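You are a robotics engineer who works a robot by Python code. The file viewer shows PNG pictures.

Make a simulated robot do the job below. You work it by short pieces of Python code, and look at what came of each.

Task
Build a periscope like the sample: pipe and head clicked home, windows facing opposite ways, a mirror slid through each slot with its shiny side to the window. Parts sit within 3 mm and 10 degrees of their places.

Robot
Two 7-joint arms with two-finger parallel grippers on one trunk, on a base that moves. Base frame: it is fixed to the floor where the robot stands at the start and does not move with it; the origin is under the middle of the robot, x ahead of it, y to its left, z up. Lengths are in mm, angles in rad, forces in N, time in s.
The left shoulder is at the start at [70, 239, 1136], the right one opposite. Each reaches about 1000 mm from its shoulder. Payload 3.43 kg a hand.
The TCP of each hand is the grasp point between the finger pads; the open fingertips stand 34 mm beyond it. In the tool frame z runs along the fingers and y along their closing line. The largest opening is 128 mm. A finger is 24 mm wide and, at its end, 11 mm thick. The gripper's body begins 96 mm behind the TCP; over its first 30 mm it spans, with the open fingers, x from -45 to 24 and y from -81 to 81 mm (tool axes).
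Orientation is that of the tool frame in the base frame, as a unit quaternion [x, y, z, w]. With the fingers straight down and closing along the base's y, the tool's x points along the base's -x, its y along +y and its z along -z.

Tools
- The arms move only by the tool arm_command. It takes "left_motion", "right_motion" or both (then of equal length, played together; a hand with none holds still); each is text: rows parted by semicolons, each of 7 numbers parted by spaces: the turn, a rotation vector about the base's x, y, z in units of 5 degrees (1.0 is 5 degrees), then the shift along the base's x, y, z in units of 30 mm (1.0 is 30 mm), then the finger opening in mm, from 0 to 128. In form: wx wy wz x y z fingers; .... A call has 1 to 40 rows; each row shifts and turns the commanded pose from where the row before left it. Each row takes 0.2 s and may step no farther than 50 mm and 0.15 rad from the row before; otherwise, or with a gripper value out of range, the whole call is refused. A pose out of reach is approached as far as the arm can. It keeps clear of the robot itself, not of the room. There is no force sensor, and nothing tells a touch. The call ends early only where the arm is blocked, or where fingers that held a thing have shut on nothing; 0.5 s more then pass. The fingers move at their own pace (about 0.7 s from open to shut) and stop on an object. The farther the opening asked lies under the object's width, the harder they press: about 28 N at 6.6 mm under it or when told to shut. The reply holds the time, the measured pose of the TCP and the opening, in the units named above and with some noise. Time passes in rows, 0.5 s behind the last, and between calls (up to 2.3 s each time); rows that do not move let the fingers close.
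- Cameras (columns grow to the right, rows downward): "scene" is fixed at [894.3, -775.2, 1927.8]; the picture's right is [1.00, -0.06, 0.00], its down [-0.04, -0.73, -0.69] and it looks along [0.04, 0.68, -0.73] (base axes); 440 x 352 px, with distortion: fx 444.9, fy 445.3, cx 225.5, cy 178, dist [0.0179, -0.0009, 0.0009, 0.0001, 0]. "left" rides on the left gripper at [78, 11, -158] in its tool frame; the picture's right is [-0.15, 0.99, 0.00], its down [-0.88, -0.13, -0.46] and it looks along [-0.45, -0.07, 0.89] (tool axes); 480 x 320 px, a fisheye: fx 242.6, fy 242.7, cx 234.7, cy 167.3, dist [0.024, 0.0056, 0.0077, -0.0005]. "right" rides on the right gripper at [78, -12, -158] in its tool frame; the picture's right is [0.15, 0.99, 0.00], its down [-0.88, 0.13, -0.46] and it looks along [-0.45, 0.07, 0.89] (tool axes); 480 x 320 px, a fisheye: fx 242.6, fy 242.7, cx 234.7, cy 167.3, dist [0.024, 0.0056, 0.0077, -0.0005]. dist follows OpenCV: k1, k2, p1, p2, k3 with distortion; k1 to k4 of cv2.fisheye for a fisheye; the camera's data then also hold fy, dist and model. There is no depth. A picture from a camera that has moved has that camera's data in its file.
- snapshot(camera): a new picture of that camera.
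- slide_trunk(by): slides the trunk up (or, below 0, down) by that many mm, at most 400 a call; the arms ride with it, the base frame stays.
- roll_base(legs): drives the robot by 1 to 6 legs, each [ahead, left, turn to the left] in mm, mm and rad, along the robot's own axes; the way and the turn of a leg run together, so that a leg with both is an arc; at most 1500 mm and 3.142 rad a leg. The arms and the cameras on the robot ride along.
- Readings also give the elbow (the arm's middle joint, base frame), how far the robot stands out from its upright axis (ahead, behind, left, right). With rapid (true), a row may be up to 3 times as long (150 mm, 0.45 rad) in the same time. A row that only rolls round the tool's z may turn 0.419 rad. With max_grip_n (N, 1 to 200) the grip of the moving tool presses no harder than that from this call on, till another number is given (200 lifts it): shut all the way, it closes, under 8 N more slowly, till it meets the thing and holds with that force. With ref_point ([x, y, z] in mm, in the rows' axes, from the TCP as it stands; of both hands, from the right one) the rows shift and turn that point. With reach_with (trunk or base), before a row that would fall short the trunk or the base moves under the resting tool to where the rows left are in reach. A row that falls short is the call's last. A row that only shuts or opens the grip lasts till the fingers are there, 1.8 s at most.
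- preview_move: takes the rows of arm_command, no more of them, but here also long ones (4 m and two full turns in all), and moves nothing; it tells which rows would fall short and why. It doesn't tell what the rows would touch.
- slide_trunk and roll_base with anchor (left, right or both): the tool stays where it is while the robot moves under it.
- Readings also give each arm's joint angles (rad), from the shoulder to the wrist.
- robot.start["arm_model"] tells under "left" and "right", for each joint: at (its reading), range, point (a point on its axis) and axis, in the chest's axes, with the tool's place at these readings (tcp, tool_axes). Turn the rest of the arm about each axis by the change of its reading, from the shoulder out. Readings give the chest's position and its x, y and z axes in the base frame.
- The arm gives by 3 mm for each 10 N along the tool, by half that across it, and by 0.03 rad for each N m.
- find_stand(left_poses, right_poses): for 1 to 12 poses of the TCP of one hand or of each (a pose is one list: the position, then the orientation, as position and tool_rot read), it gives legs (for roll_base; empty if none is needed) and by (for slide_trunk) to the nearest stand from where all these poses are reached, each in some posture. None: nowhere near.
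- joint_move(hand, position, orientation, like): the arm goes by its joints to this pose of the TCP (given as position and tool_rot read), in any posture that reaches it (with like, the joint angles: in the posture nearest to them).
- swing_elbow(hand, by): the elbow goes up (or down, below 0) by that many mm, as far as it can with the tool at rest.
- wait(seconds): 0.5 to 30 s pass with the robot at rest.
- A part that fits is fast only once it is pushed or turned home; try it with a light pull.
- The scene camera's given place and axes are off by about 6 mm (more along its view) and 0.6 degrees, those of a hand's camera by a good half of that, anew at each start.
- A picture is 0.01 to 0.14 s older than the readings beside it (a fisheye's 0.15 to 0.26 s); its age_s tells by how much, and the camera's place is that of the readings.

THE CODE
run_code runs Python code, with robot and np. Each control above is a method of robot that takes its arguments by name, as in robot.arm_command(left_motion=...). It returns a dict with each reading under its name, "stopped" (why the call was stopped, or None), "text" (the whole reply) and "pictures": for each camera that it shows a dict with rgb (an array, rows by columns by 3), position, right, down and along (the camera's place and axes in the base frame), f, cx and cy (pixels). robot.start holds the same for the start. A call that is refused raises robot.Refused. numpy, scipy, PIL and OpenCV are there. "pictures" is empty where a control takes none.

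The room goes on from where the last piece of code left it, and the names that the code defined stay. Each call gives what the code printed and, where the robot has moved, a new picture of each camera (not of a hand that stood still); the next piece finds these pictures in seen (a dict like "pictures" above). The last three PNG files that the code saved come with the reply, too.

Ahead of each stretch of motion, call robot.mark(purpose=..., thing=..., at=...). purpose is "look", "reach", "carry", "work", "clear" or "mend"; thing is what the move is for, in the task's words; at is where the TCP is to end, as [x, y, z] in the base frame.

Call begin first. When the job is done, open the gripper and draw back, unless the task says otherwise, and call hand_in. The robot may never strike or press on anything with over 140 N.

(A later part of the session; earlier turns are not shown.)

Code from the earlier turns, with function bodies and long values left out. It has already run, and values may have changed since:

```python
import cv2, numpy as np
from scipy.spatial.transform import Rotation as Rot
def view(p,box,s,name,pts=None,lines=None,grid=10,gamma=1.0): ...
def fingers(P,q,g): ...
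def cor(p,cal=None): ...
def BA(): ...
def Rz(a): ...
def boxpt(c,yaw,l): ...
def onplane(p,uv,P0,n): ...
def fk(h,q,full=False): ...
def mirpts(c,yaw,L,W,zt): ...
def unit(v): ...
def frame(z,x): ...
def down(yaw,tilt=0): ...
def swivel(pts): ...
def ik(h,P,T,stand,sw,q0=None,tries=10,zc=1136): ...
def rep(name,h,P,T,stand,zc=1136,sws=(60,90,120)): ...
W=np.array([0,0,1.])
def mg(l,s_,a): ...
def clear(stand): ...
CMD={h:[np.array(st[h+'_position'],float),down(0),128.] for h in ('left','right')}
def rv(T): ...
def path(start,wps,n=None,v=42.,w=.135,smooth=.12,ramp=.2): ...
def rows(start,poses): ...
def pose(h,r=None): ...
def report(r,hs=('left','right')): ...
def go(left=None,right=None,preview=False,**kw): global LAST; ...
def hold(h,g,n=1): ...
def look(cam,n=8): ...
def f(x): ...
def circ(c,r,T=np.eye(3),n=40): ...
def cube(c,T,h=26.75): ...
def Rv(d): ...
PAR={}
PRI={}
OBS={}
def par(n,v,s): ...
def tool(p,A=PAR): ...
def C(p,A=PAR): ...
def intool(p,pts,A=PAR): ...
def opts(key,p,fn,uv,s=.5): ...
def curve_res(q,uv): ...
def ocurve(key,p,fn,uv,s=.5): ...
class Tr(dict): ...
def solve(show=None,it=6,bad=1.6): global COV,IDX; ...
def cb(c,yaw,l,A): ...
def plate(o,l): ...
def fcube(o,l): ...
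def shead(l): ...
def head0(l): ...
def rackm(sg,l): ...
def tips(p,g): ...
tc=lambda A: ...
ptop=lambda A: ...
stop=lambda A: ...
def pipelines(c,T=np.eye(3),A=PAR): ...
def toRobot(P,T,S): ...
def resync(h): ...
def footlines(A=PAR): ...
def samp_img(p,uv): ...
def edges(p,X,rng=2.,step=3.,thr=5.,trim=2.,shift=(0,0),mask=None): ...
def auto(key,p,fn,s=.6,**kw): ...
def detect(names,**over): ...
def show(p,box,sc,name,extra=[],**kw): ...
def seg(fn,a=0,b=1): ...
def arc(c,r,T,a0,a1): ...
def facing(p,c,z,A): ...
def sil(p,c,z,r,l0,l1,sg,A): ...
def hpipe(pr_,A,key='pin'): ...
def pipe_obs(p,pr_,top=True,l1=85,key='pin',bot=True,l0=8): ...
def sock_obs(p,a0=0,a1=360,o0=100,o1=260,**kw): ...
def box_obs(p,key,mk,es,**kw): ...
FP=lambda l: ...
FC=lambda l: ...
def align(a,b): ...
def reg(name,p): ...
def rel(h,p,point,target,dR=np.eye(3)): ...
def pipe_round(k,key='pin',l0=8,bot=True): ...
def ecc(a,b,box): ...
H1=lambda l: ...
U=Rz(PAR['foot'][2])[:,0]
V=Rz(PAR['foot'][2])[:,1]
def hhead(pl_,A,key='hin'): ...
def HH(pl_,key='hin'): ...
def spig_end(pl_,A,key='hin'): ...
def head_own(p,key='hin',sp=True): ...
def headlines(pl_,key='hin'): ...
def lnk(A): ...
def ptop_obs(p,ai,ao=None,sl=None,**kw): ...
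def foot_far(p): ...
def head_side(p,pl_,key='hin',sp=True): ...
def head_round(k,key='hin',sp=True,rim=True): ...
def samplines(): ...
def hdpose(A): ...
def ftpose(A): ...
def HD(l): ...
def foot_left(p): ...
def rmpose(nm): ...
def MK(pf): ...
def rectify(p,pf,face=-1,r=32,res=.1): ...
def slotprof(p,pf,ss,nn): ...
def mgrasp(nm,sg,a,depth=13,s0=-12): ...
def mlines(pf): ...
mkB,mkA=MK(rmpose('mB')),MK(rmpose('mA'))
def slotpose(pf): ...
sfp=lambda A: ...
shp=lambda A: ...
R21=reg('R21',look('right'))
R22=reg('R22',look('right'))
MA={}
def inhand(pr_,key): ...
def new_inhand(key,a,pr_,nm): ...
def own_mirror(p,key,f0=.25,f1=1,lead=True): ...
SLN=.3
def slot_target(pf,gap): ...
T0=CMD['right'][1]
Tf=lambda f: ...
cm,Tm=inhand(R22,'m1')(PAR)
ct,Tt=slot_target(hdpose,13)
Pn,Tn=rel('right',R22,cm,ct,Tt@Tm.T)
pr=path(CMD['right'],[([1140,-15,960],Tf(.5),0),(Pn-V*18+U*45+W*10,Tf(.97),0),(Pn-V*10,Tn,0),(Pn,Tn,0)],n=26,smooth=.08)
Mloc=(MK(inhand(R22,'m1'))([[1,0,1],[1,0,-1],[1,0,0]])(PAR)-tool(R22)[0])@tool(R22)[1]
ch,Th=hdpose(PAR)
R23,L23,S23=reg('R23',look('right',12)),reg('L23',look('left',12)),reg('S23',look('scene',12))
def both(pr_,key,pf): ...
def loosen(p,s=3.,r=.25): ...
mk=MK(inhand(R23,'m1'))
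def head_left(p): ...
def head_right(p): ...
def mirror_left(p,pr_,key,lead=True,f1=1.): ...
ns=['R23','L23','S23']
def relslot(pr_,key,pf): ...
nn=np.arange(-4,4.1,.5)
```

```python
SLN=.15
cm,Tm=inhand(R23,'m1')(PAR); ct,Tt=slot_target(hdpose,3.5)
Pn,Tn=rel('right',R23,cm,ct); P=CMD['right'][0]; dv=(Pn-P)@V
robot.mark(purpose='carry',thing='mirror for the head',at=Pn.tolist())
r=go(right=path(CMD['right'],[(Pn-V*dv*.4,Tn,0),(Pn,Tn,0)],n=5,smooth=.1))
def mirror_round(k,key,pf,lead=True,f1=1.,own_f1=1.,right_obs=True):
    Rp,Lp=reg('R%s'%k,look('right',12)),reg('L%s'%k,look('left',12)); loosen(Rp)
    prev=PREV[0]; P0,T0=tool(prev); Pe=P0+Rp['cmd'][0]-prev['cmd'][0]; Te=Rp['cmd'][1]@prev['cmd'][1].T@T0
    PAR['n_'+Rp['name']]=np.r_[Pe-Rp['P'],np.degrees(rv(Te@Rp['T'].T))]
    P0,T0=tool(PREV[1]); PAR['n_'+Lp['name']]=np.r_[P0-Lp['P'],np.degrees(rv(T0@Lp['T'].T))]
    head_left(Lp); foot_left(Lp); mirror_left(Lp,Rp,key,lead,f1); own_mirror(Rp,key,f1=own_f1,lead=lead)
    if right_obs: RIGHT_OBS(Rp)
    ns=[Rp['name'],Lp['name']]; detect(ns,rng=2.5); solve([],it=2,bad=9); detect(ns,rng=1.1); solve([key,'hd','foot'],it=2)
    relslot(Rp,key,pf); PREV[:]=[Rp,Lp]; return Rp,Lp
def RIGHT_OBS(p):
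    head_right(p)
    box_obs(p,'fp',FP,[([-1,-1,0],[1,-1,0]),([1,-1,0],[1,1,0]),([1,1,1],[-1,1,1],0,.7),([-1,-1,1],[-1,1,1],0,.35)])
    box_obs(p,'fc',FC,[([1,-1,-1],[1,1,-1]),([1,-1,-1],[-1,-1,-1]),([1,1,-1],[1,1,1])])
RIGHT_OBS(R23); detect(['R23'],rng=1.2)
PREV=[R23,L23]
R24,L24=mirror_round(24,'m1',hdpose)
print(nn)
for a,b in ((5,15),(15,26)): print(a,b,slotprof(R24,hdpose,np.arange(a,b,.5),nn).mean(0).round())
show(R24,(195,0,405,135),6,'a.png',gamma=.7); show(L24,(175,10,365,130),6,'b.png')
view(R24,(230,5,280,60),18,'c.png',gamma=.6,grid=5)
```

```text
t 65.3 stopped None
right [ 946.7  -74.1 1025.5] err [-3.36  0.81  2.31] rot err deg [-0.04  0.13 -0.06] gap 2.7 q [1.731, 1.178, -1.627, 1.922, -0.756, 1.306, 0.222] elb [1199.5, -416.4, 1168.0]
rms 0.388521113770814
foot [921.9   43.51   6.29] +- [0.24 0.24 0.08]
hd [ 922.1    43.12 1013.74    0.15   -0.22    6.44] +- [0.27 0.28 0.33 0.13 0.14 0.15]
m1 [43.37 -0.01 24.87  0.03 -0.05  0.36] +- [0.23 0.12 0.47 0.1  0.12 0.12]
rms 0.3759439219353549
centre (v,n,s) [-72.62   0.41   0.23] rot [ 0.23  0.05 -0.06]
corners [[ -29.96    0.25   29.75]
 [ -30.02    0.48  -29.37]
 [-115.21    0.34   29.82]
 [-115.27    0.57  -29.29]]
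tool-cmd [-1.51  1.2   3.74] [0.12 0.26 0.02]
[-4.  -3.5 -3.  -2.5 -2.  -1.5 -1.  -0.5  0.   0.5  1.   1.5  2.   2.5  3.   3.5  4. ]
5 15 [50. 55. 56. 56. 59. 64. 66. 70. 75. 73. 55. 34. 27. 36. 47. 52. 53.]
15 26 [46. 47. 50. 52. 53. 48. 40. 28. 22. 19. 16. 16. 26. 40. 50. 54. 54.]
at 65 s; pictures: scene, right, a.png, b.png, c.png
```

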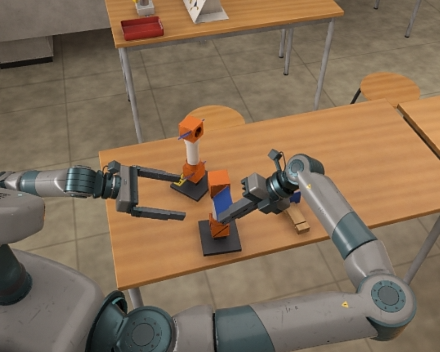

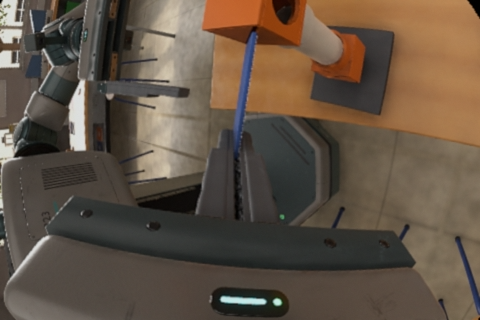

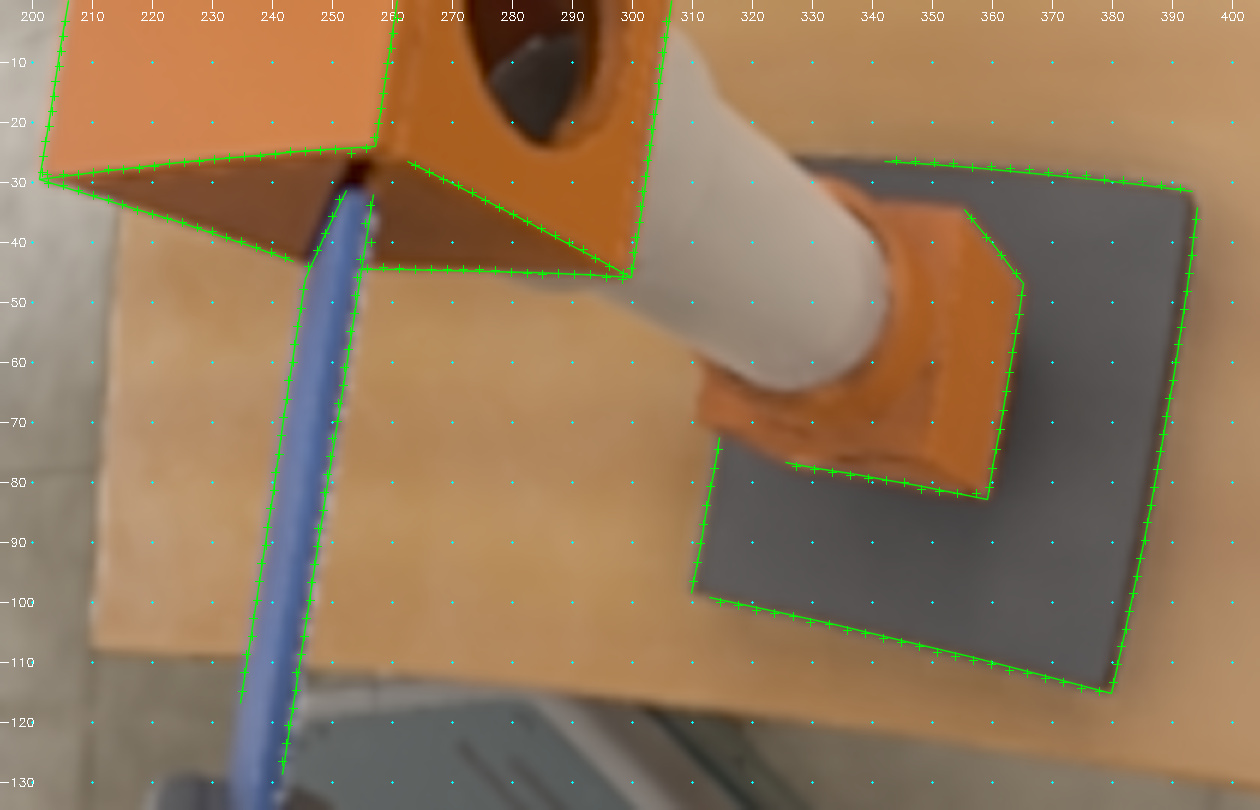

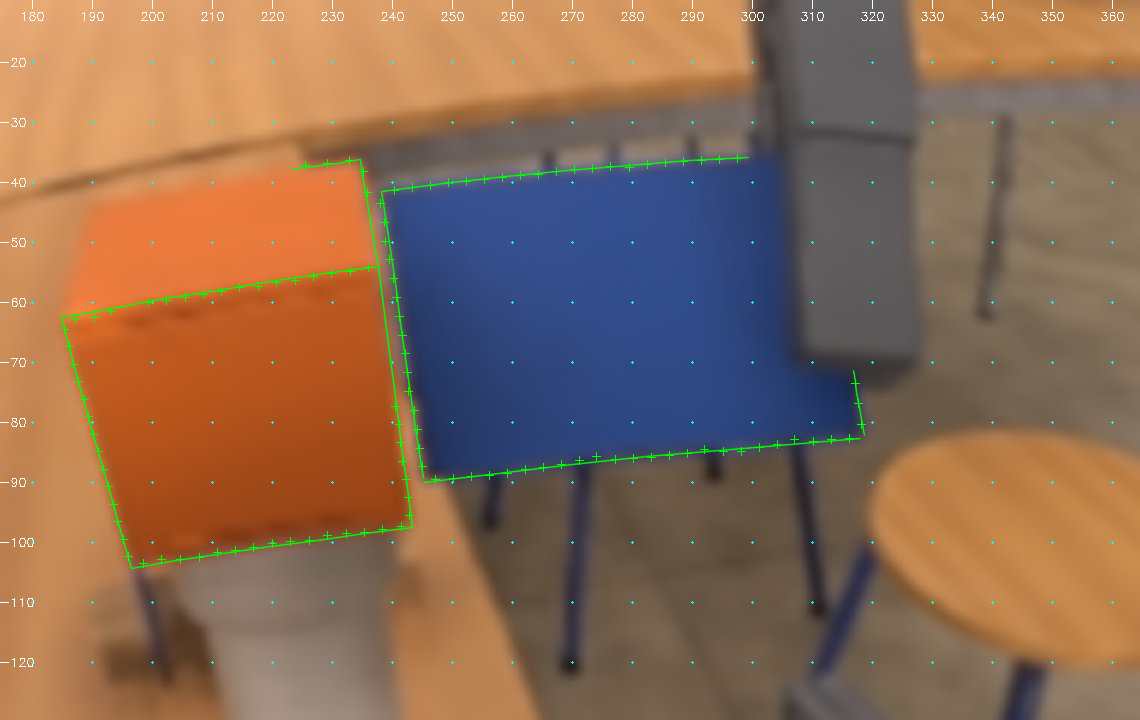

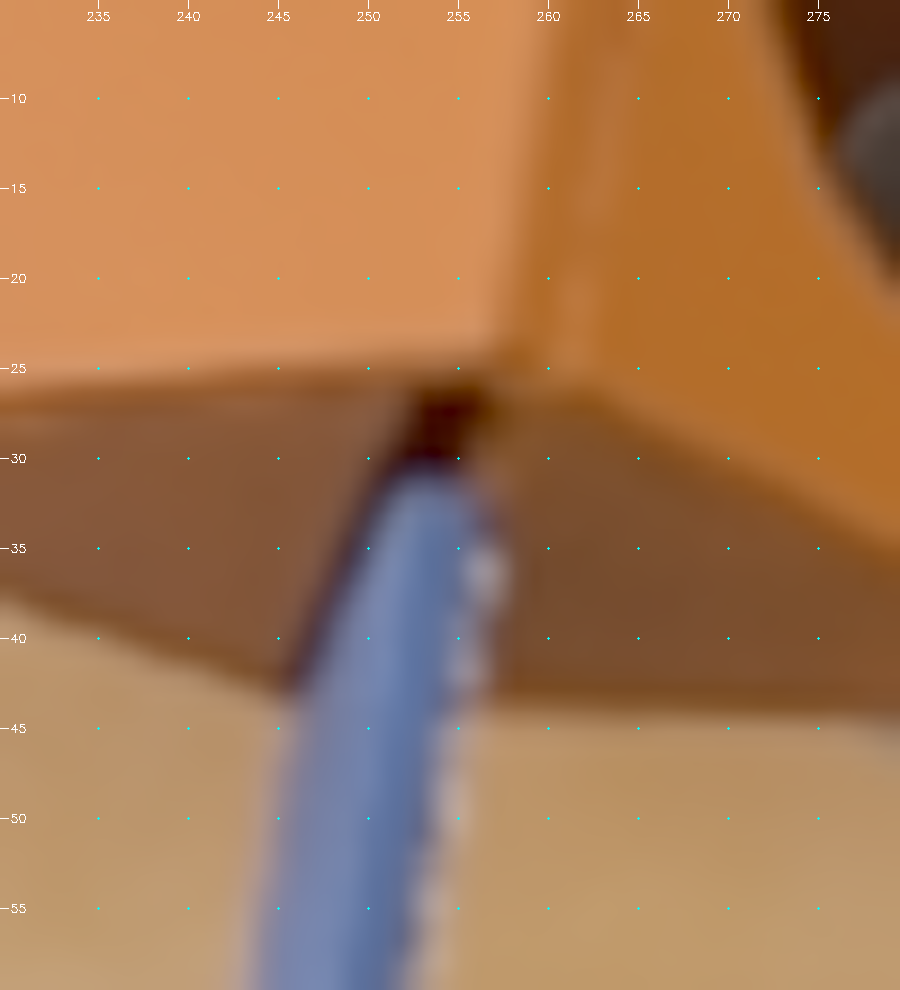

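```python
cs,Ts=slotpose(hdpose)(PAR); P,T=CMD['right'][:2]
robot.mark(purpose='work',thing='mirror for the head',at=(P+Ts[:,0]*72).tolist())
r=go(right=[(P+Ts@[d,-.15,-.2],T,0) for d in (1.5,3.5,6,9)])
par('m1b',PAR['m1'],[1,.1,.5,.1,.5,.15]); MA['m1b']=82
R25,L25=mirror_round(25,'m1b',hdpose,lead=False,f1=.88,own_f1=.88)
show(R25,(195,0,405,135),6,'a.png',gamma=.7); show(L25,(175,10,365,130),6,'b.png')
```

```text
t 66.5 stopped None
right [ 947.8  -65.3 1024.7] err [-1.21  0.67  1.74] rot err deg [0.1  0.2  0.06] gap 2.7 q [1.726, 1.155, -1.625, 1.899, -0.756, 1.306, 0.22] elb [1197.9, -408.5, 1172.2]
rms 0.38063655042697786
foot [921.91  43.46   6.29] +- [0.23 0.23 0.08]
hd [ 922.1    43.1  1013.72    0.12   -0.22    6.46] +- [0.26 0.26 0.31 0.11 0.12 0.13]
m1b [43.55 -0.03 24.84  0.01 -0.05  0.34] +- [0.49 0.09 0.4  0.09 0.39 0.14]
rms 0.3689563807967275
centre (v,n,s) [-64.81  -0.13   0.03] rot [ 0.23 -0.01 -0.04]
corners [[ -22.19   -0.28   29.54]
 [ -22.19   -0.05  -29.47]
 [-107.44   -0.22   29.53]
 [-107.43    0.02  -29.48]]
tool-cmd [-1.1  -0.16  3.41] [ 0.13  0.29 -0.  ]
at 67 s; pictures: scene, right, a.png, b.png
```

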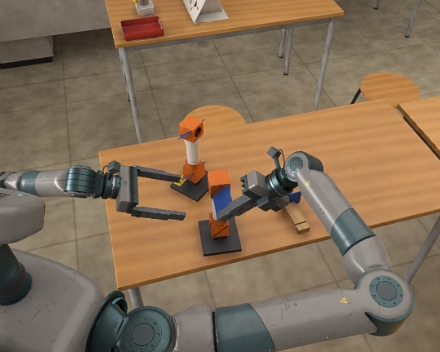

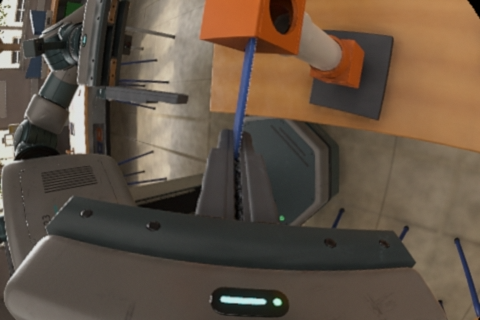

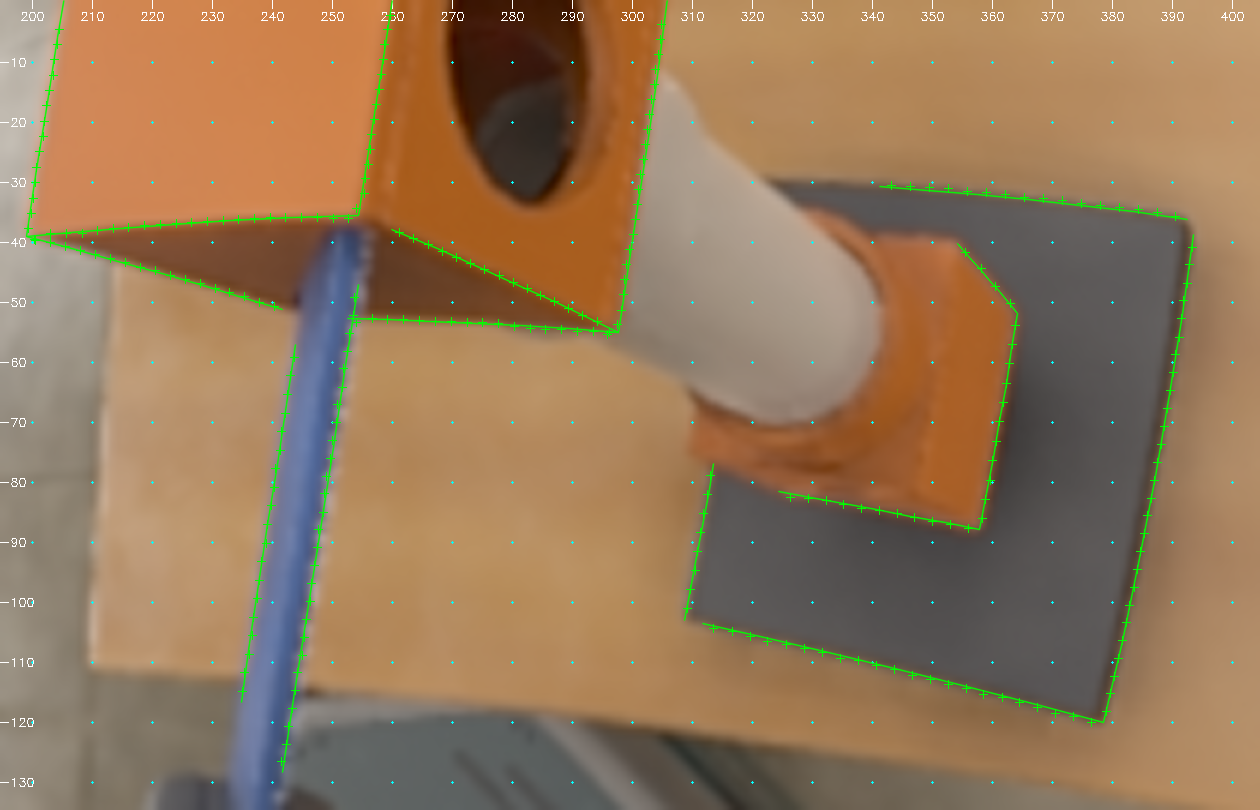

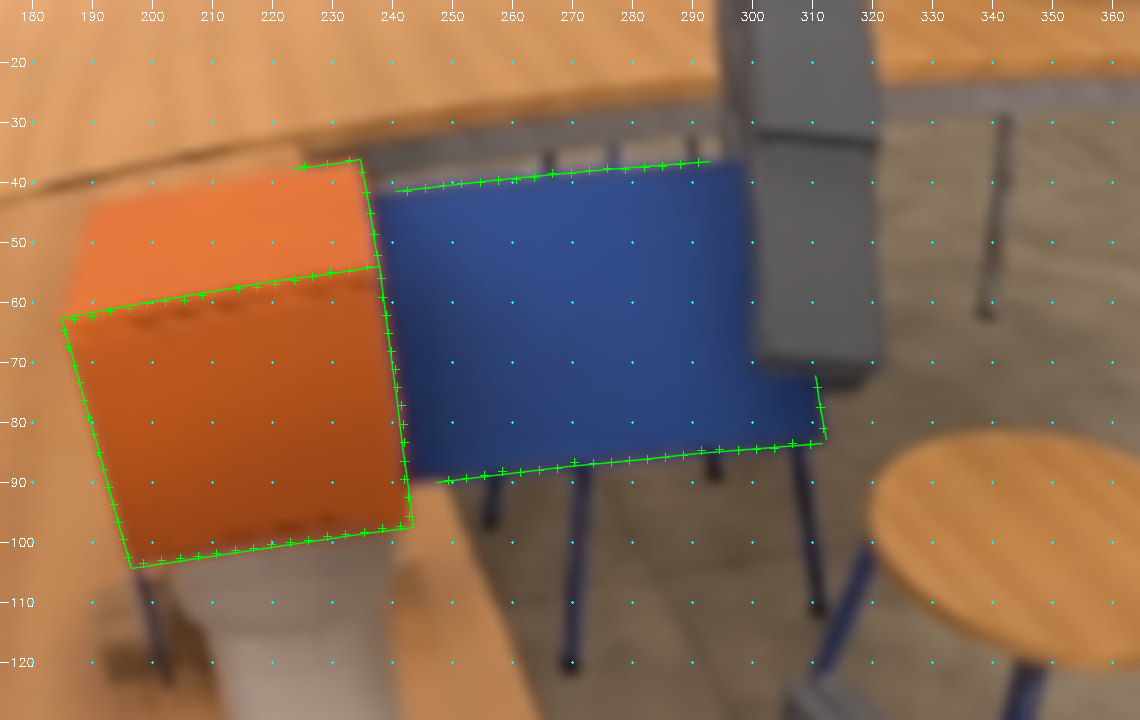

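```python
P,T=CMD['right'][:2]
robot.mark(purpose='work',thing='mirror for the head',at=(P+Ts[:,0]*65).tolist())
r=go(right=path(CMD['right'],[(P+Ts@[42,.2,0],T,0)],n=8))
def RIGHT_OBS(p):
    box_obs(p,'hd',HD,[([-1,-1,1],[1,-1,1],0,.85),([-1,-1,1],[-1,1,1]),([1,-1,-1],[1,1,-1]),([1,-1,1],[1,-1,-1],.15,1),([1,-1,1],[1,1,1]),([-1,1,1],[1,1,1]),([1,1,1],[1,1,-1])],trim=1.5,step=2.5)
    box_obs(p,'fp',FP,[([-1,-1,1],[1,-1,1]),([1,-1,0],[1,1,0]),([1,1,1],[-1,1,1],0,.7),([-1,-1,1],[-1,1,1],0,.3)])
    box_obs(p,'fc',FC,[([1,-1,-1],[1,1,-1]),([1,1,-1],[1,1,1])])
par('m1c',PAR['m1b'],[1,.1,.5,.1,.5,.15]); MA['m1c']=82
R26,L26=mirror_round(26,'m1c',hdpose,lead=False,f1=.42,own_f1=.42)
show(R26,(180,0,400,150),5,'a.png',gamma=.7); show(L26,(165,10,325,130),7,'b.png')
```

```text
t 68.6 stopped None
right [ 941.6  -23.8 1024.8] err [-2.56  0.45  1.61] rot err deg [ 0.11  0.13 -0.12] gap 2.7 q [1.709, 1.061, -1.614, 1.799, -0.759, 1.304, 0.213] elb [1191.2, -367.0, 1171.8]
rms 0.36314183952941315
foot [921.89  43.41   6.29] +- [0.22 0.22 0.08]
hd [ 922.09   43.05 1013.73    0.11   -0.23    6.46] +- [0.26 0.25 0.3  0.1  0.11 0.12]
m1c [43.19 -0.09 24.6  -0.03 -0.16  0.37] +- [0.45 0.09 0.38 0.09 0.45 0.15]
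rms 0.36292862719866975
centre (v,n,s) [-22.55  -0.44  -0.44] rot [ 0.17  0.11 -0.09]
corners [[ 20.13  -0.59  28.95]
 [ 20.02  -0.42 -30.  ]
 [-65.11  -0.46  29.12]
 [-65.23  -0.29 -29.83]]
tool-cmd [-1.27  0.44  2.56] [ 0.1   0.25 -0.01]
at 69 s; pictures: scene, right, a.png, b.png
```

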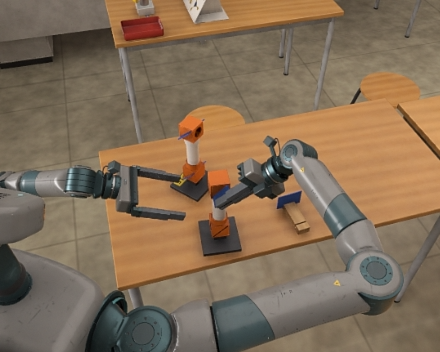

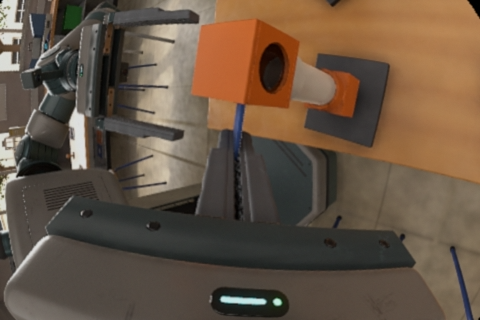

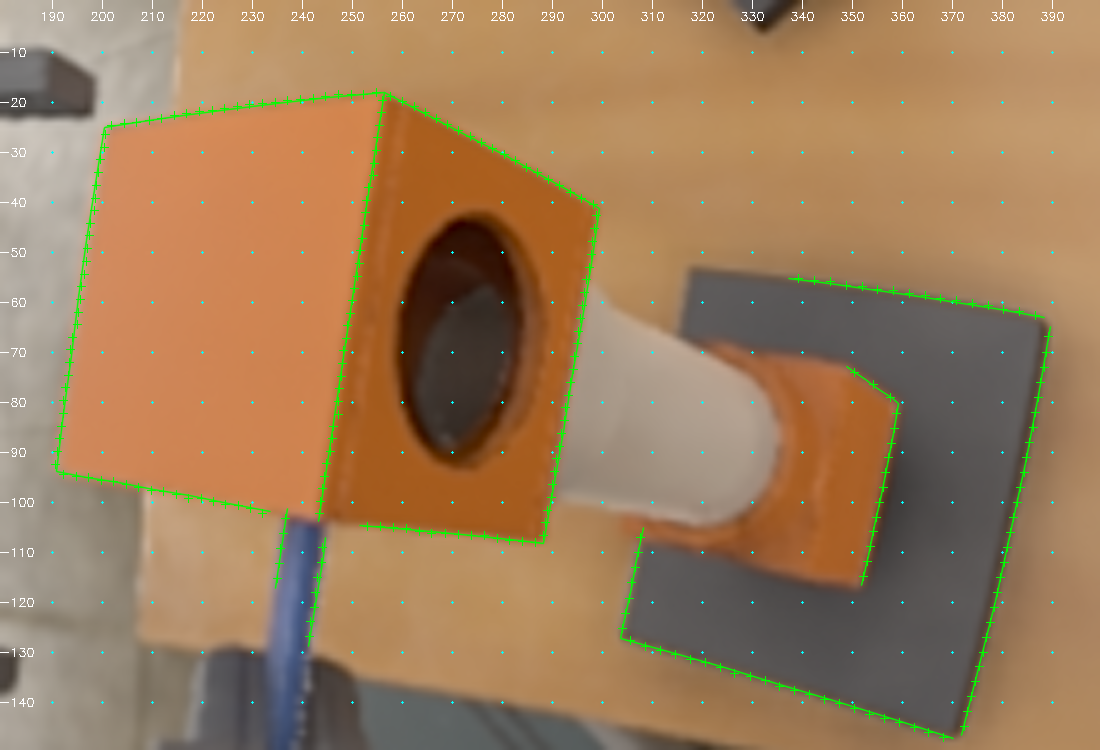

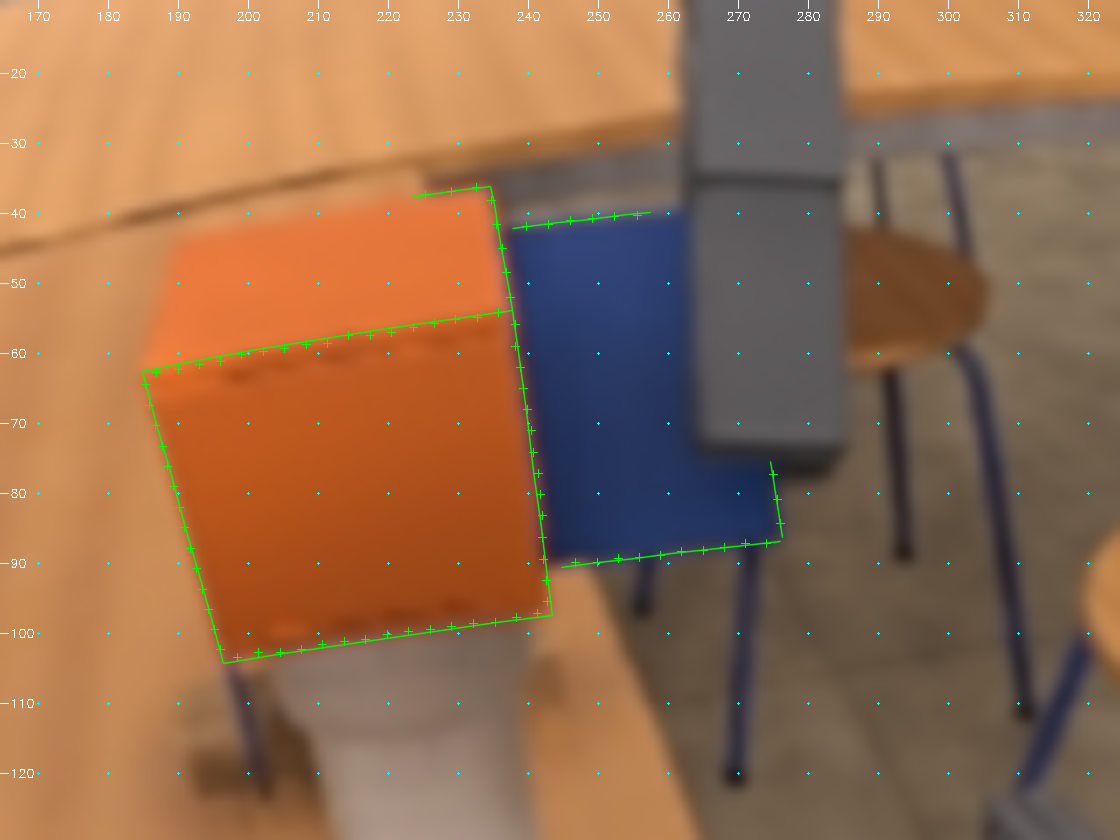

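```python
P,T=CMD['right'][:2]
r=go(right=[(P+Ts@[d,.6,.3],T,0) for d in (1,3,6,9)])
par('m1d',PAR['m1c'],[1,.1,.5,.1,.5,.15]); MA['m1d']=82
R27,L27=mirror_round(27,'m1d',hdpose,lead=False,f1=.32,own_f1=.33)
show(R27,(180,0,400,160),5,'a.png',gamma=.7); show(L27,(165,10,325,130),7,'b.png')
```

```text
t 69.7 stopped None
right [ 940.2  -14.6 1023.9] err [-2.74  0.73  0.05] rot err deg [ 0.11  0.13 -0.12] gap 2.7 q [1.705, 1.04, -1.613, 1.778, -0.761, 1.306, 0.213] elb [1189.5, -360.3, 1169.6]
rms 0.35951607229063665
foot [921.89  43.41   6.3 ] +- [0.22 0.21 0.08]
hd [ 922.07   43.02 1013.74    0.1    -0.24    6.46] +- [0.25 0.24 0.28 0.1  0.1  0.11]
m1d [43.56 -0.11 24.45 -0.04 -0.19  0.37] +- [0.45 0.09 0.39 0.1  0.45 0.15]
rms 0.3578612450330743
centre (v,n,s) [-13.69  -0.27  -0.12] rot [ 0.16  0.16 -0.08]
corners [[ 29.01  -0.41  29.2 ]
 [ 28.84  -0.25 -29.69]
 [-56.22  -0.29  29.44]
 [-56.39  -0.13 -29.45]]
tool-cmd [-1.03 -0.03  2.14] [0.09 0.24 0.02]
at 70 s; pictures: scene, right, a.png, b.png
```

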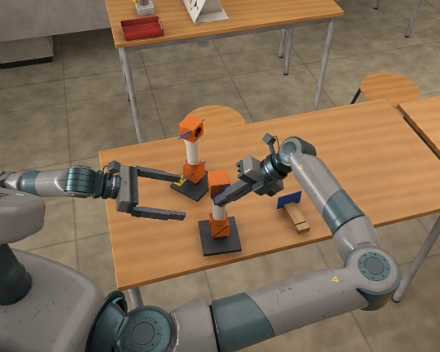

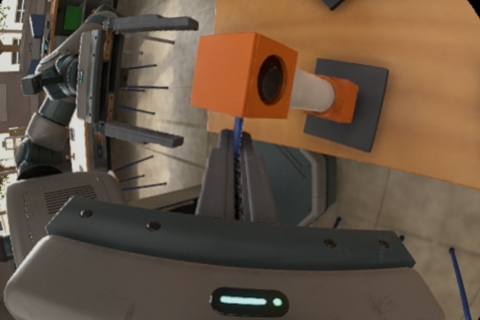

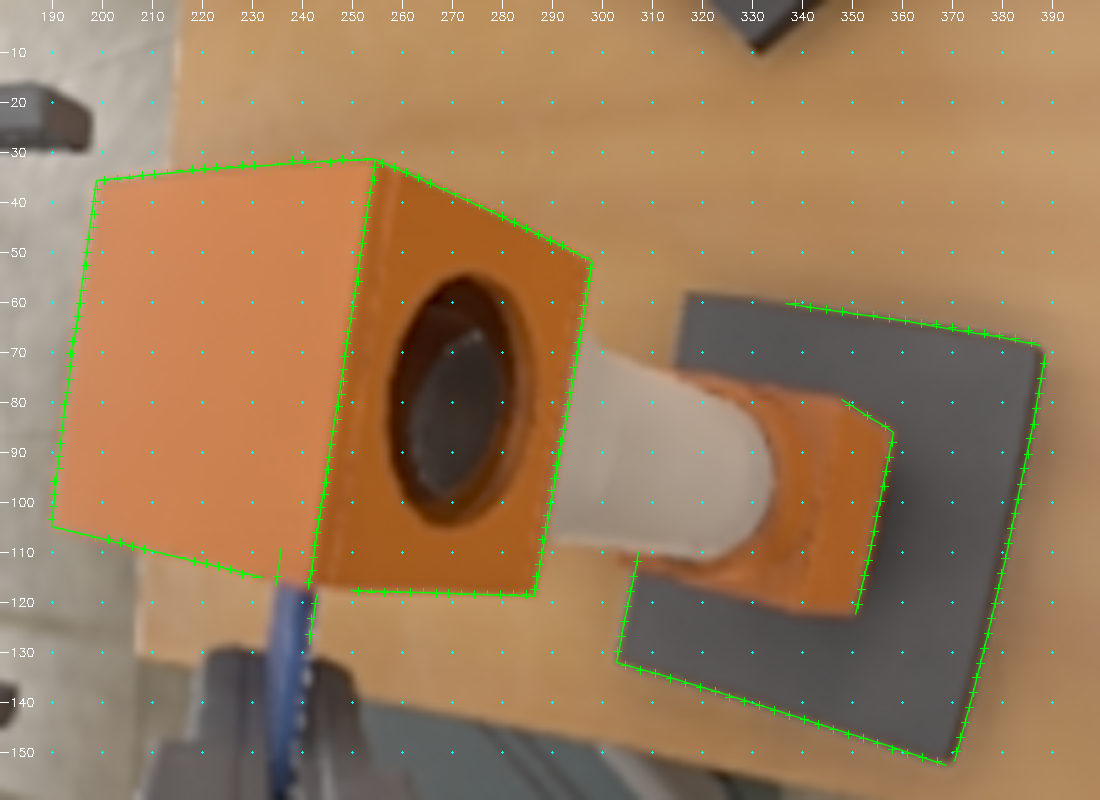

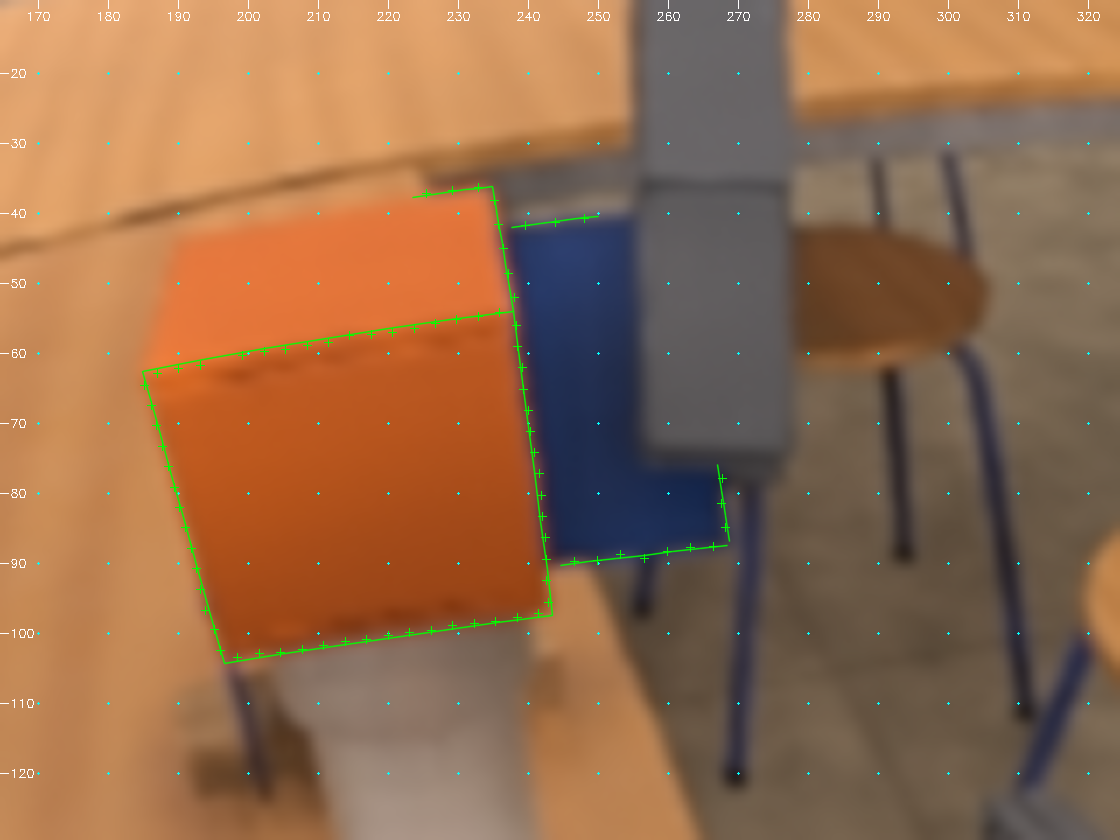

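```python
P,T=CMD['right'][:2]
r=go(right=path(CMD['right'],[(P+Ts@[13.7,.15,-.2],T,0)],n=4))
par('m1e',PAR['m1d'],[1,.1,.5,.1,.5,.15]); MA['m1e']=82
R28,L28=mirror_round(28,'m1e',hdpose,lead=True,f1=.16,own_f1=.26)
show(R28,(180,0,400,170),5,'a.png',gamma=.7); show(L28,(160,10,320,130),7,'b.png')
```

```text
t 71.0 stopped None
right [ 937.7   -1.  1025.8] err [-3.46  0.75  1.96] rot err deg [ 0.11  0.13 -0.12] gap 2.7 q [1.7, 1.007, -1.609, 1.74, -0.761, 1.307, 0.209] elb [1187.7, -345.5, 1170.9]
rms 0.35861054512554524
foot [921.91  43.37   6.32] +- [0.22 0.21 0.07]
hd [ 922.05   42.98 1013.77    0.1    -0.24    6.47] +- [0.25 0.23 0.27 0.09 0.09 0.11]
m1e [43.11 -0.07 24.12 -0.03 -0.07  0.45] +- [0.33 0.09 0.41 0.1  0.41 0.14]
rms 0.3545042977529338
  bad R22:mr [-1.51 -1.78]
centre (v,n,s) [0.49 0.5  0.12] rot [ 0.19  0.   -0.22]
corners [[ 43.06   0.24  29.54]
 [ 43.05   0.44 -29.31]
 [-42.07   0.57  29.54]
 [-42.07   0.76 -29.31]]
tool-cmd [-1.56  0.83  2.76] [ 0.08  0.25 -0.05]
at 71 s; pictures: scene, right, a.png, b.png
```

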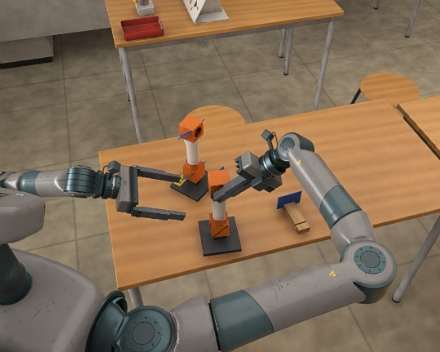

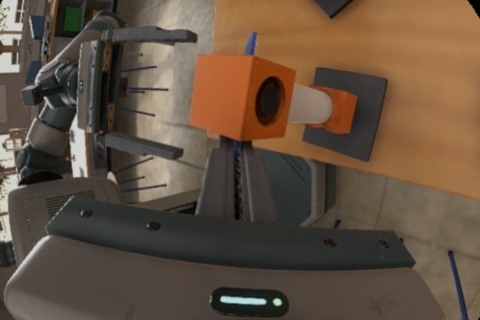

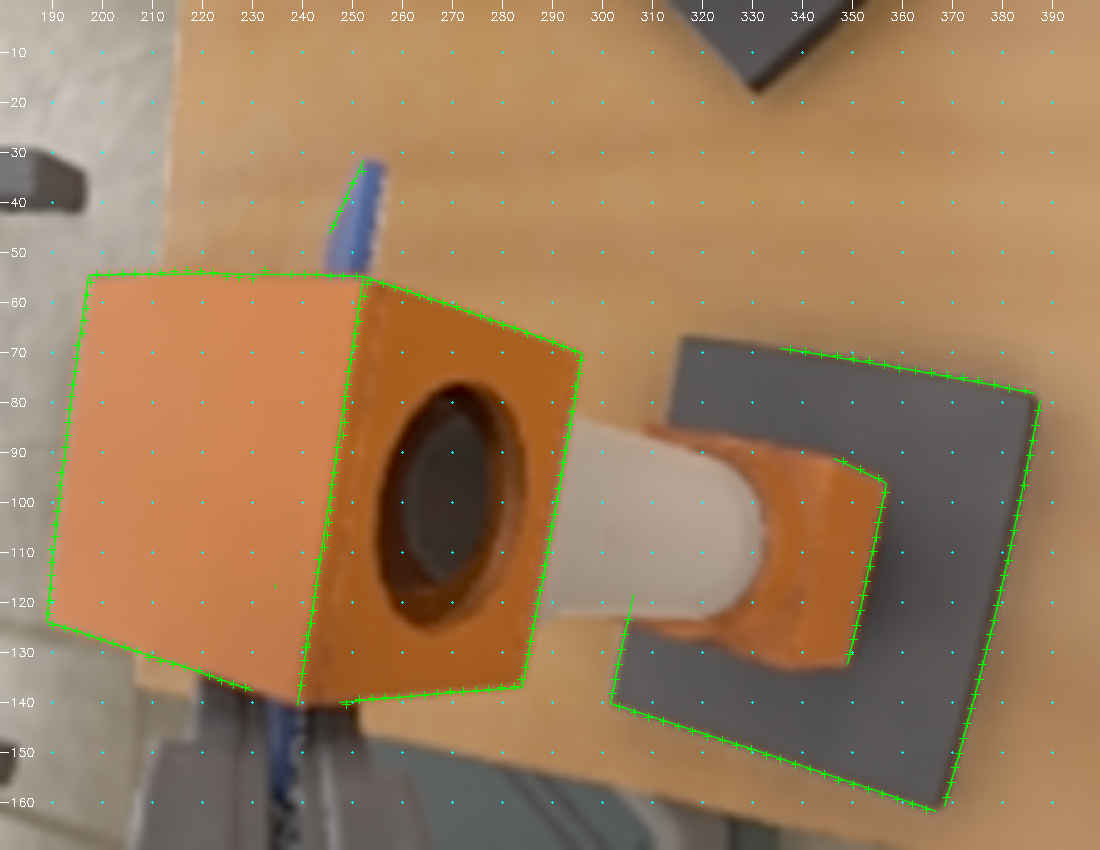

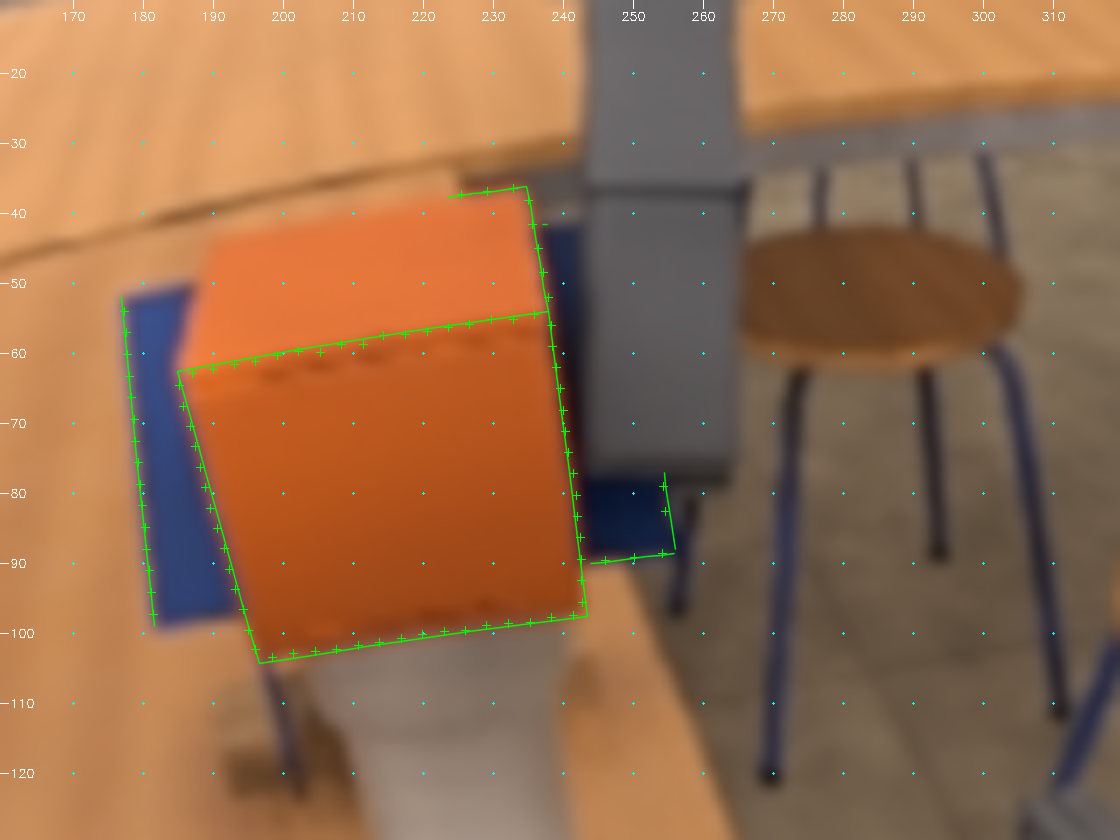

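```python
P,T=CMD['right'][:2]; P=P+Ts@[-.3,-.3,0]
Pg,Tg=mgrasp('mA',1,78); print(Pg)
off=np.array([-2.8,2,2.])
p1=[(P,T,0),(P,T,16),(P,T,26),(P,T,26)]; p1+=path(p1[-1],[(P+Ts@[-22,0,30],T,30)],n=4)
Tf=lambda f:Rot.from_rotvec(f*rv(Tg@T.T)).as_matrix()@T
p2=path(p1[-1],[([1050,5,1040],Tf(.3),32),(Pg-off+[0,-8,100],Tf(.95),32),(Pg-off+[0,0,56],Tg,32)],n=20,smooth=.12)
go(right=p1+p2+path(p2[-1],[(Pg,Tg,20)]),preview=True)
robot.mark(purpose='clear',thing='mirror for the head',at=p1[-1][0].tolist())
go(right=p1)
R29=reg('R29',look('right'))
robot.mark(purpose='reach',thing='mirror for the foot',at=Pg.tolist())
r=go(right=p2)
R30,L30,S30=reg('R30',look('right')),reg('L30',look('left',12)),reg('S30',look('scene',12))
view(C(R30),(130,20,300,170),6,'a.png',lines=mlines(rmpose('mA')))
view(R30,(205,30,275,160),8,'b.png')
view(C(L30),(160,20,280,120),8,'c.png',lines=mlines(slotpose(hdpose))+cube(*hdpose(PAR),PAR['h'][0]))
```

```text
[1113.27  141.21  815.1 ]
30 rows: every row is in reach
t 73.2 stopped None
right [ 962.6  -20.5 1046.1] err [-2.27  1.06  1.22] rot err deg [ 0.14  0.31 -0.04] gap 29.5 q [1.733, 1.063, -1.607, 1.737, -0.733, 1.368, 0.188] elb [1195.1, -368.6, 1182.2]
t 77.7 stopped None
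right [1112.7  139.2  870.8] err [-3.37 -0.01  1.7 ] rot err deg [ 0.16  0.3  -0.14] gap 32.4 q [1.772, 0.616, -2.053, 1.337, -1.536, 1.253, 1.592] elb [1118.0, -200.4, 1197.7]
at 78 s; pictures: scene, right, a.png, b.png, c.png
```

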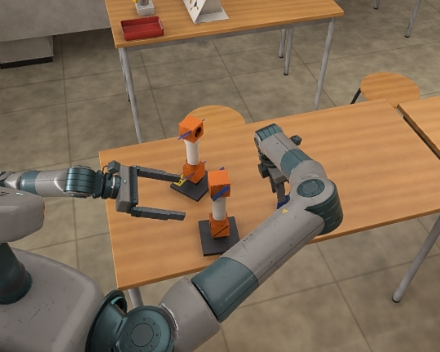

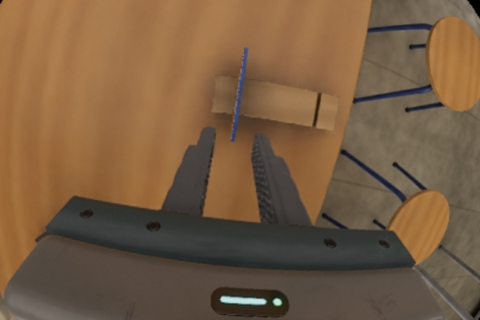

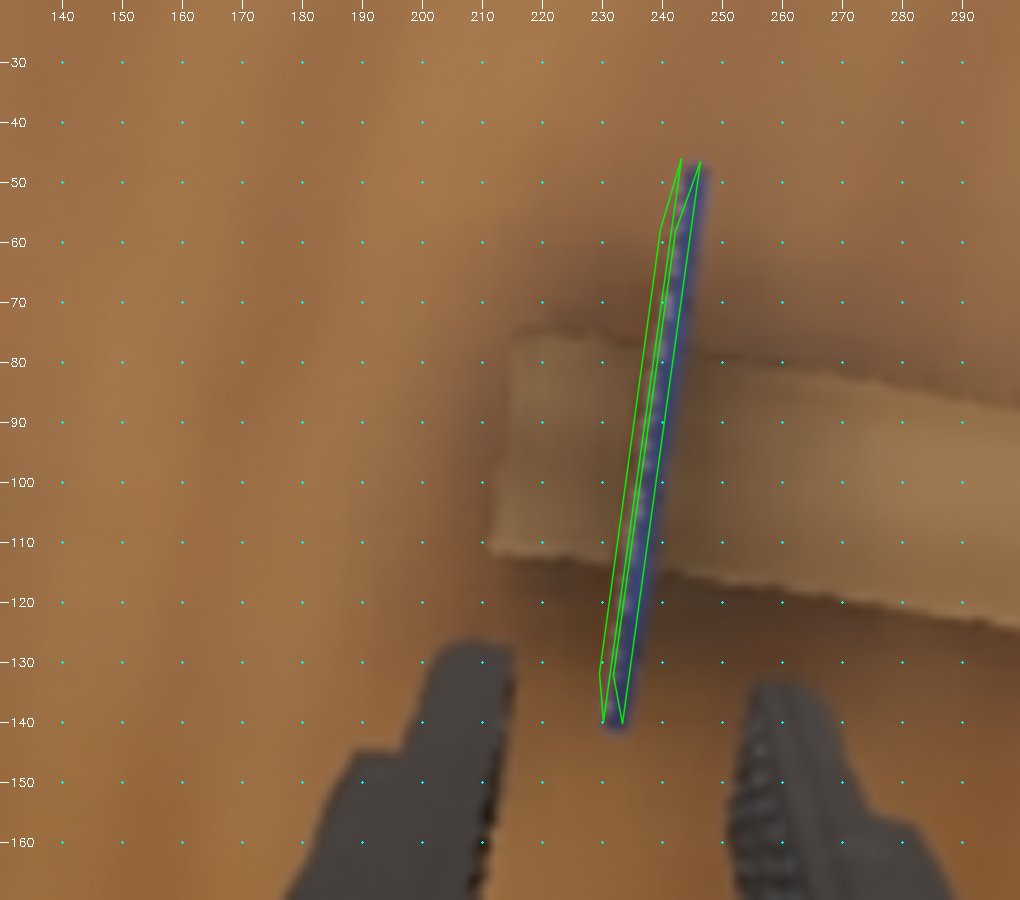

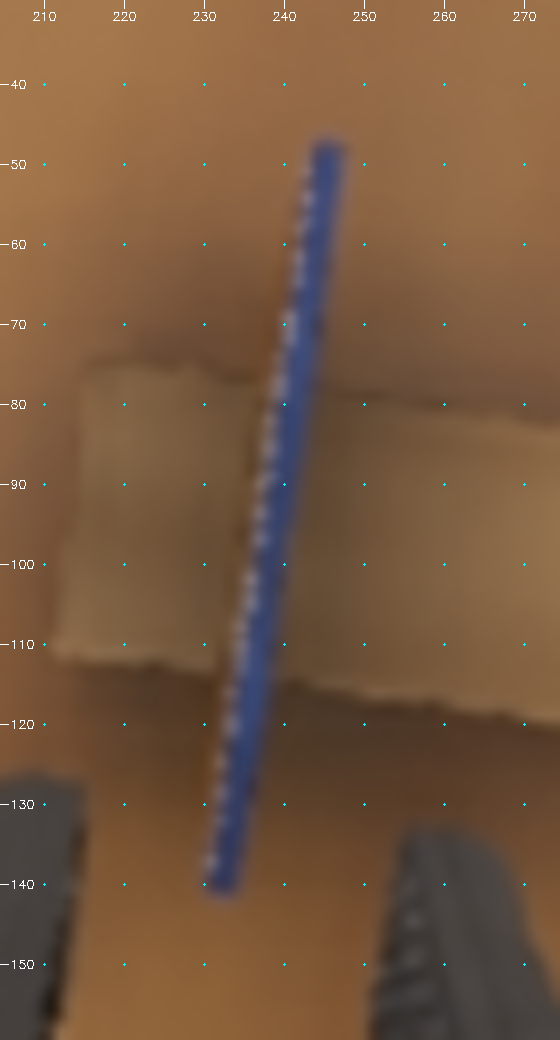

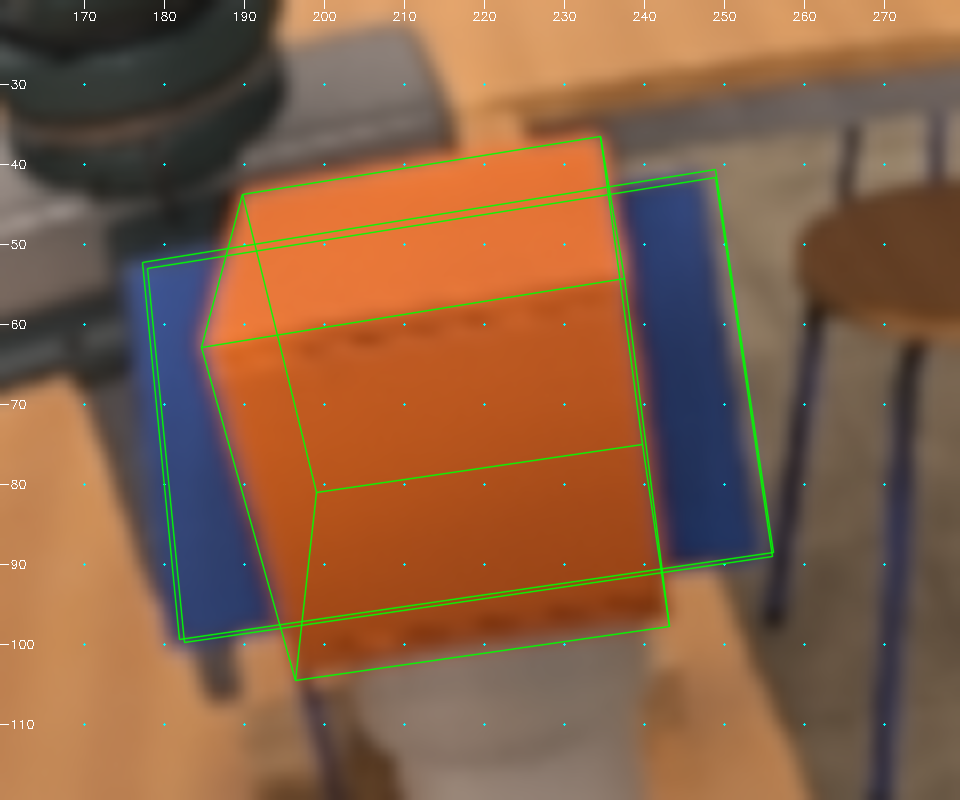

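```python
def placed(key,pf):
    def f(A):
        c,T=slotpose(pf)(A); x=A[key]; return c+T@x[:3],T@Rv(x[3:])
    return f
par('p1',[1.5,-.4,-1,0,0,0],[3,.4,2,.3,1,.3]); mkP=MK(placed('p1',hdpose))
def seed(p,prev):
    P0,T0=tool(prev); Pe=P0+p['cmd'][0]-prev['cmd'][0]; Te=p['cmd'][1]@prev['cmd'][1].T@T0
    PAR['n_'+p['name']]=np.r_[Pe-p['P'],np.degrees(rv(Te@p['T'].T))]
loosen(R29); seed(R29,R28); seed(L30,L28); RIGHT_OBS(R29); head_left(L30); foot_left(L30)
def placed_left(p,mk,key): box_obs(p,key,mk,[([1,1,-1],[1,1,1]),([-1,1,-1],[-1,1,1]),([-1,1,1],[1,1,1],0,.18),([-1,1,1],[1,1,1],.85,1),([-1,-1,-1],[1,-1,-1],0,.18),([-1,-1,-1],[1,-1,-1],.84,1)],step=2.5)
placed_left(L30,mkP,'pm')
box_obs(R29,'pm',mkP,[([1,-1,1],[1,1,1]),([-1,-1,1],[-1,1,1])],trim=1.5,step=1,s=.5)
box_obs(R29,'pn',mkP,[([-1,-1,1],[1,-1,1],.85,1),([-1,-1,1],[1,-1,1],0,.15)])
loosen(R30,2,.15)
opts('mA',R30,mkA([[1,0,1],[-1,0,1]]),[(245.7,46.8),(232,141.8)],.4)
ns=['R29','L30']; detect(ns,rng=2); solve([],it=2,bad=9); detect(ns,rng=1.1); solve(['p1','mir','mA','n_R30','hd'],it=2)
show(R29,(185,0,400,170),5,'a.png',gamma=.7); show(L30,(160,20,280,120),8,'b.png')
print(tool(R30)[0]-R30['cmd'][0])
```

```text
rms 0.35425665978031223
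mir [85.19 58.89  2.81] +- [0.19 0.19 0.08]
hd [ 922.03   42.93 1013.82    0.1    -0.25    6.47] +- [0.24 0.22 0.26 0.09 0.09 0.1 ]
mA [1159.35  155.74   17.49   -0.08] +- [0.37 0.39 0.14 0.25]
n_R30 [ 0.83  0.88 -1.98 -0.    0.01  0.04] +- [0.5  0.53 1.15 0.15 0.15 0.14]
p1 [ 2.54 -0.39 -0.63  0.   -0.08  0.1 ] +- [0.25 0.21 0.25 0.28 0.29 0.2 ]
rms 0.35130147126817834
  bad R22:mr [-1.52 -1.68]
[-2.87  1.03 -0.19]
at 78 s; pictures: a.png, b.png
```

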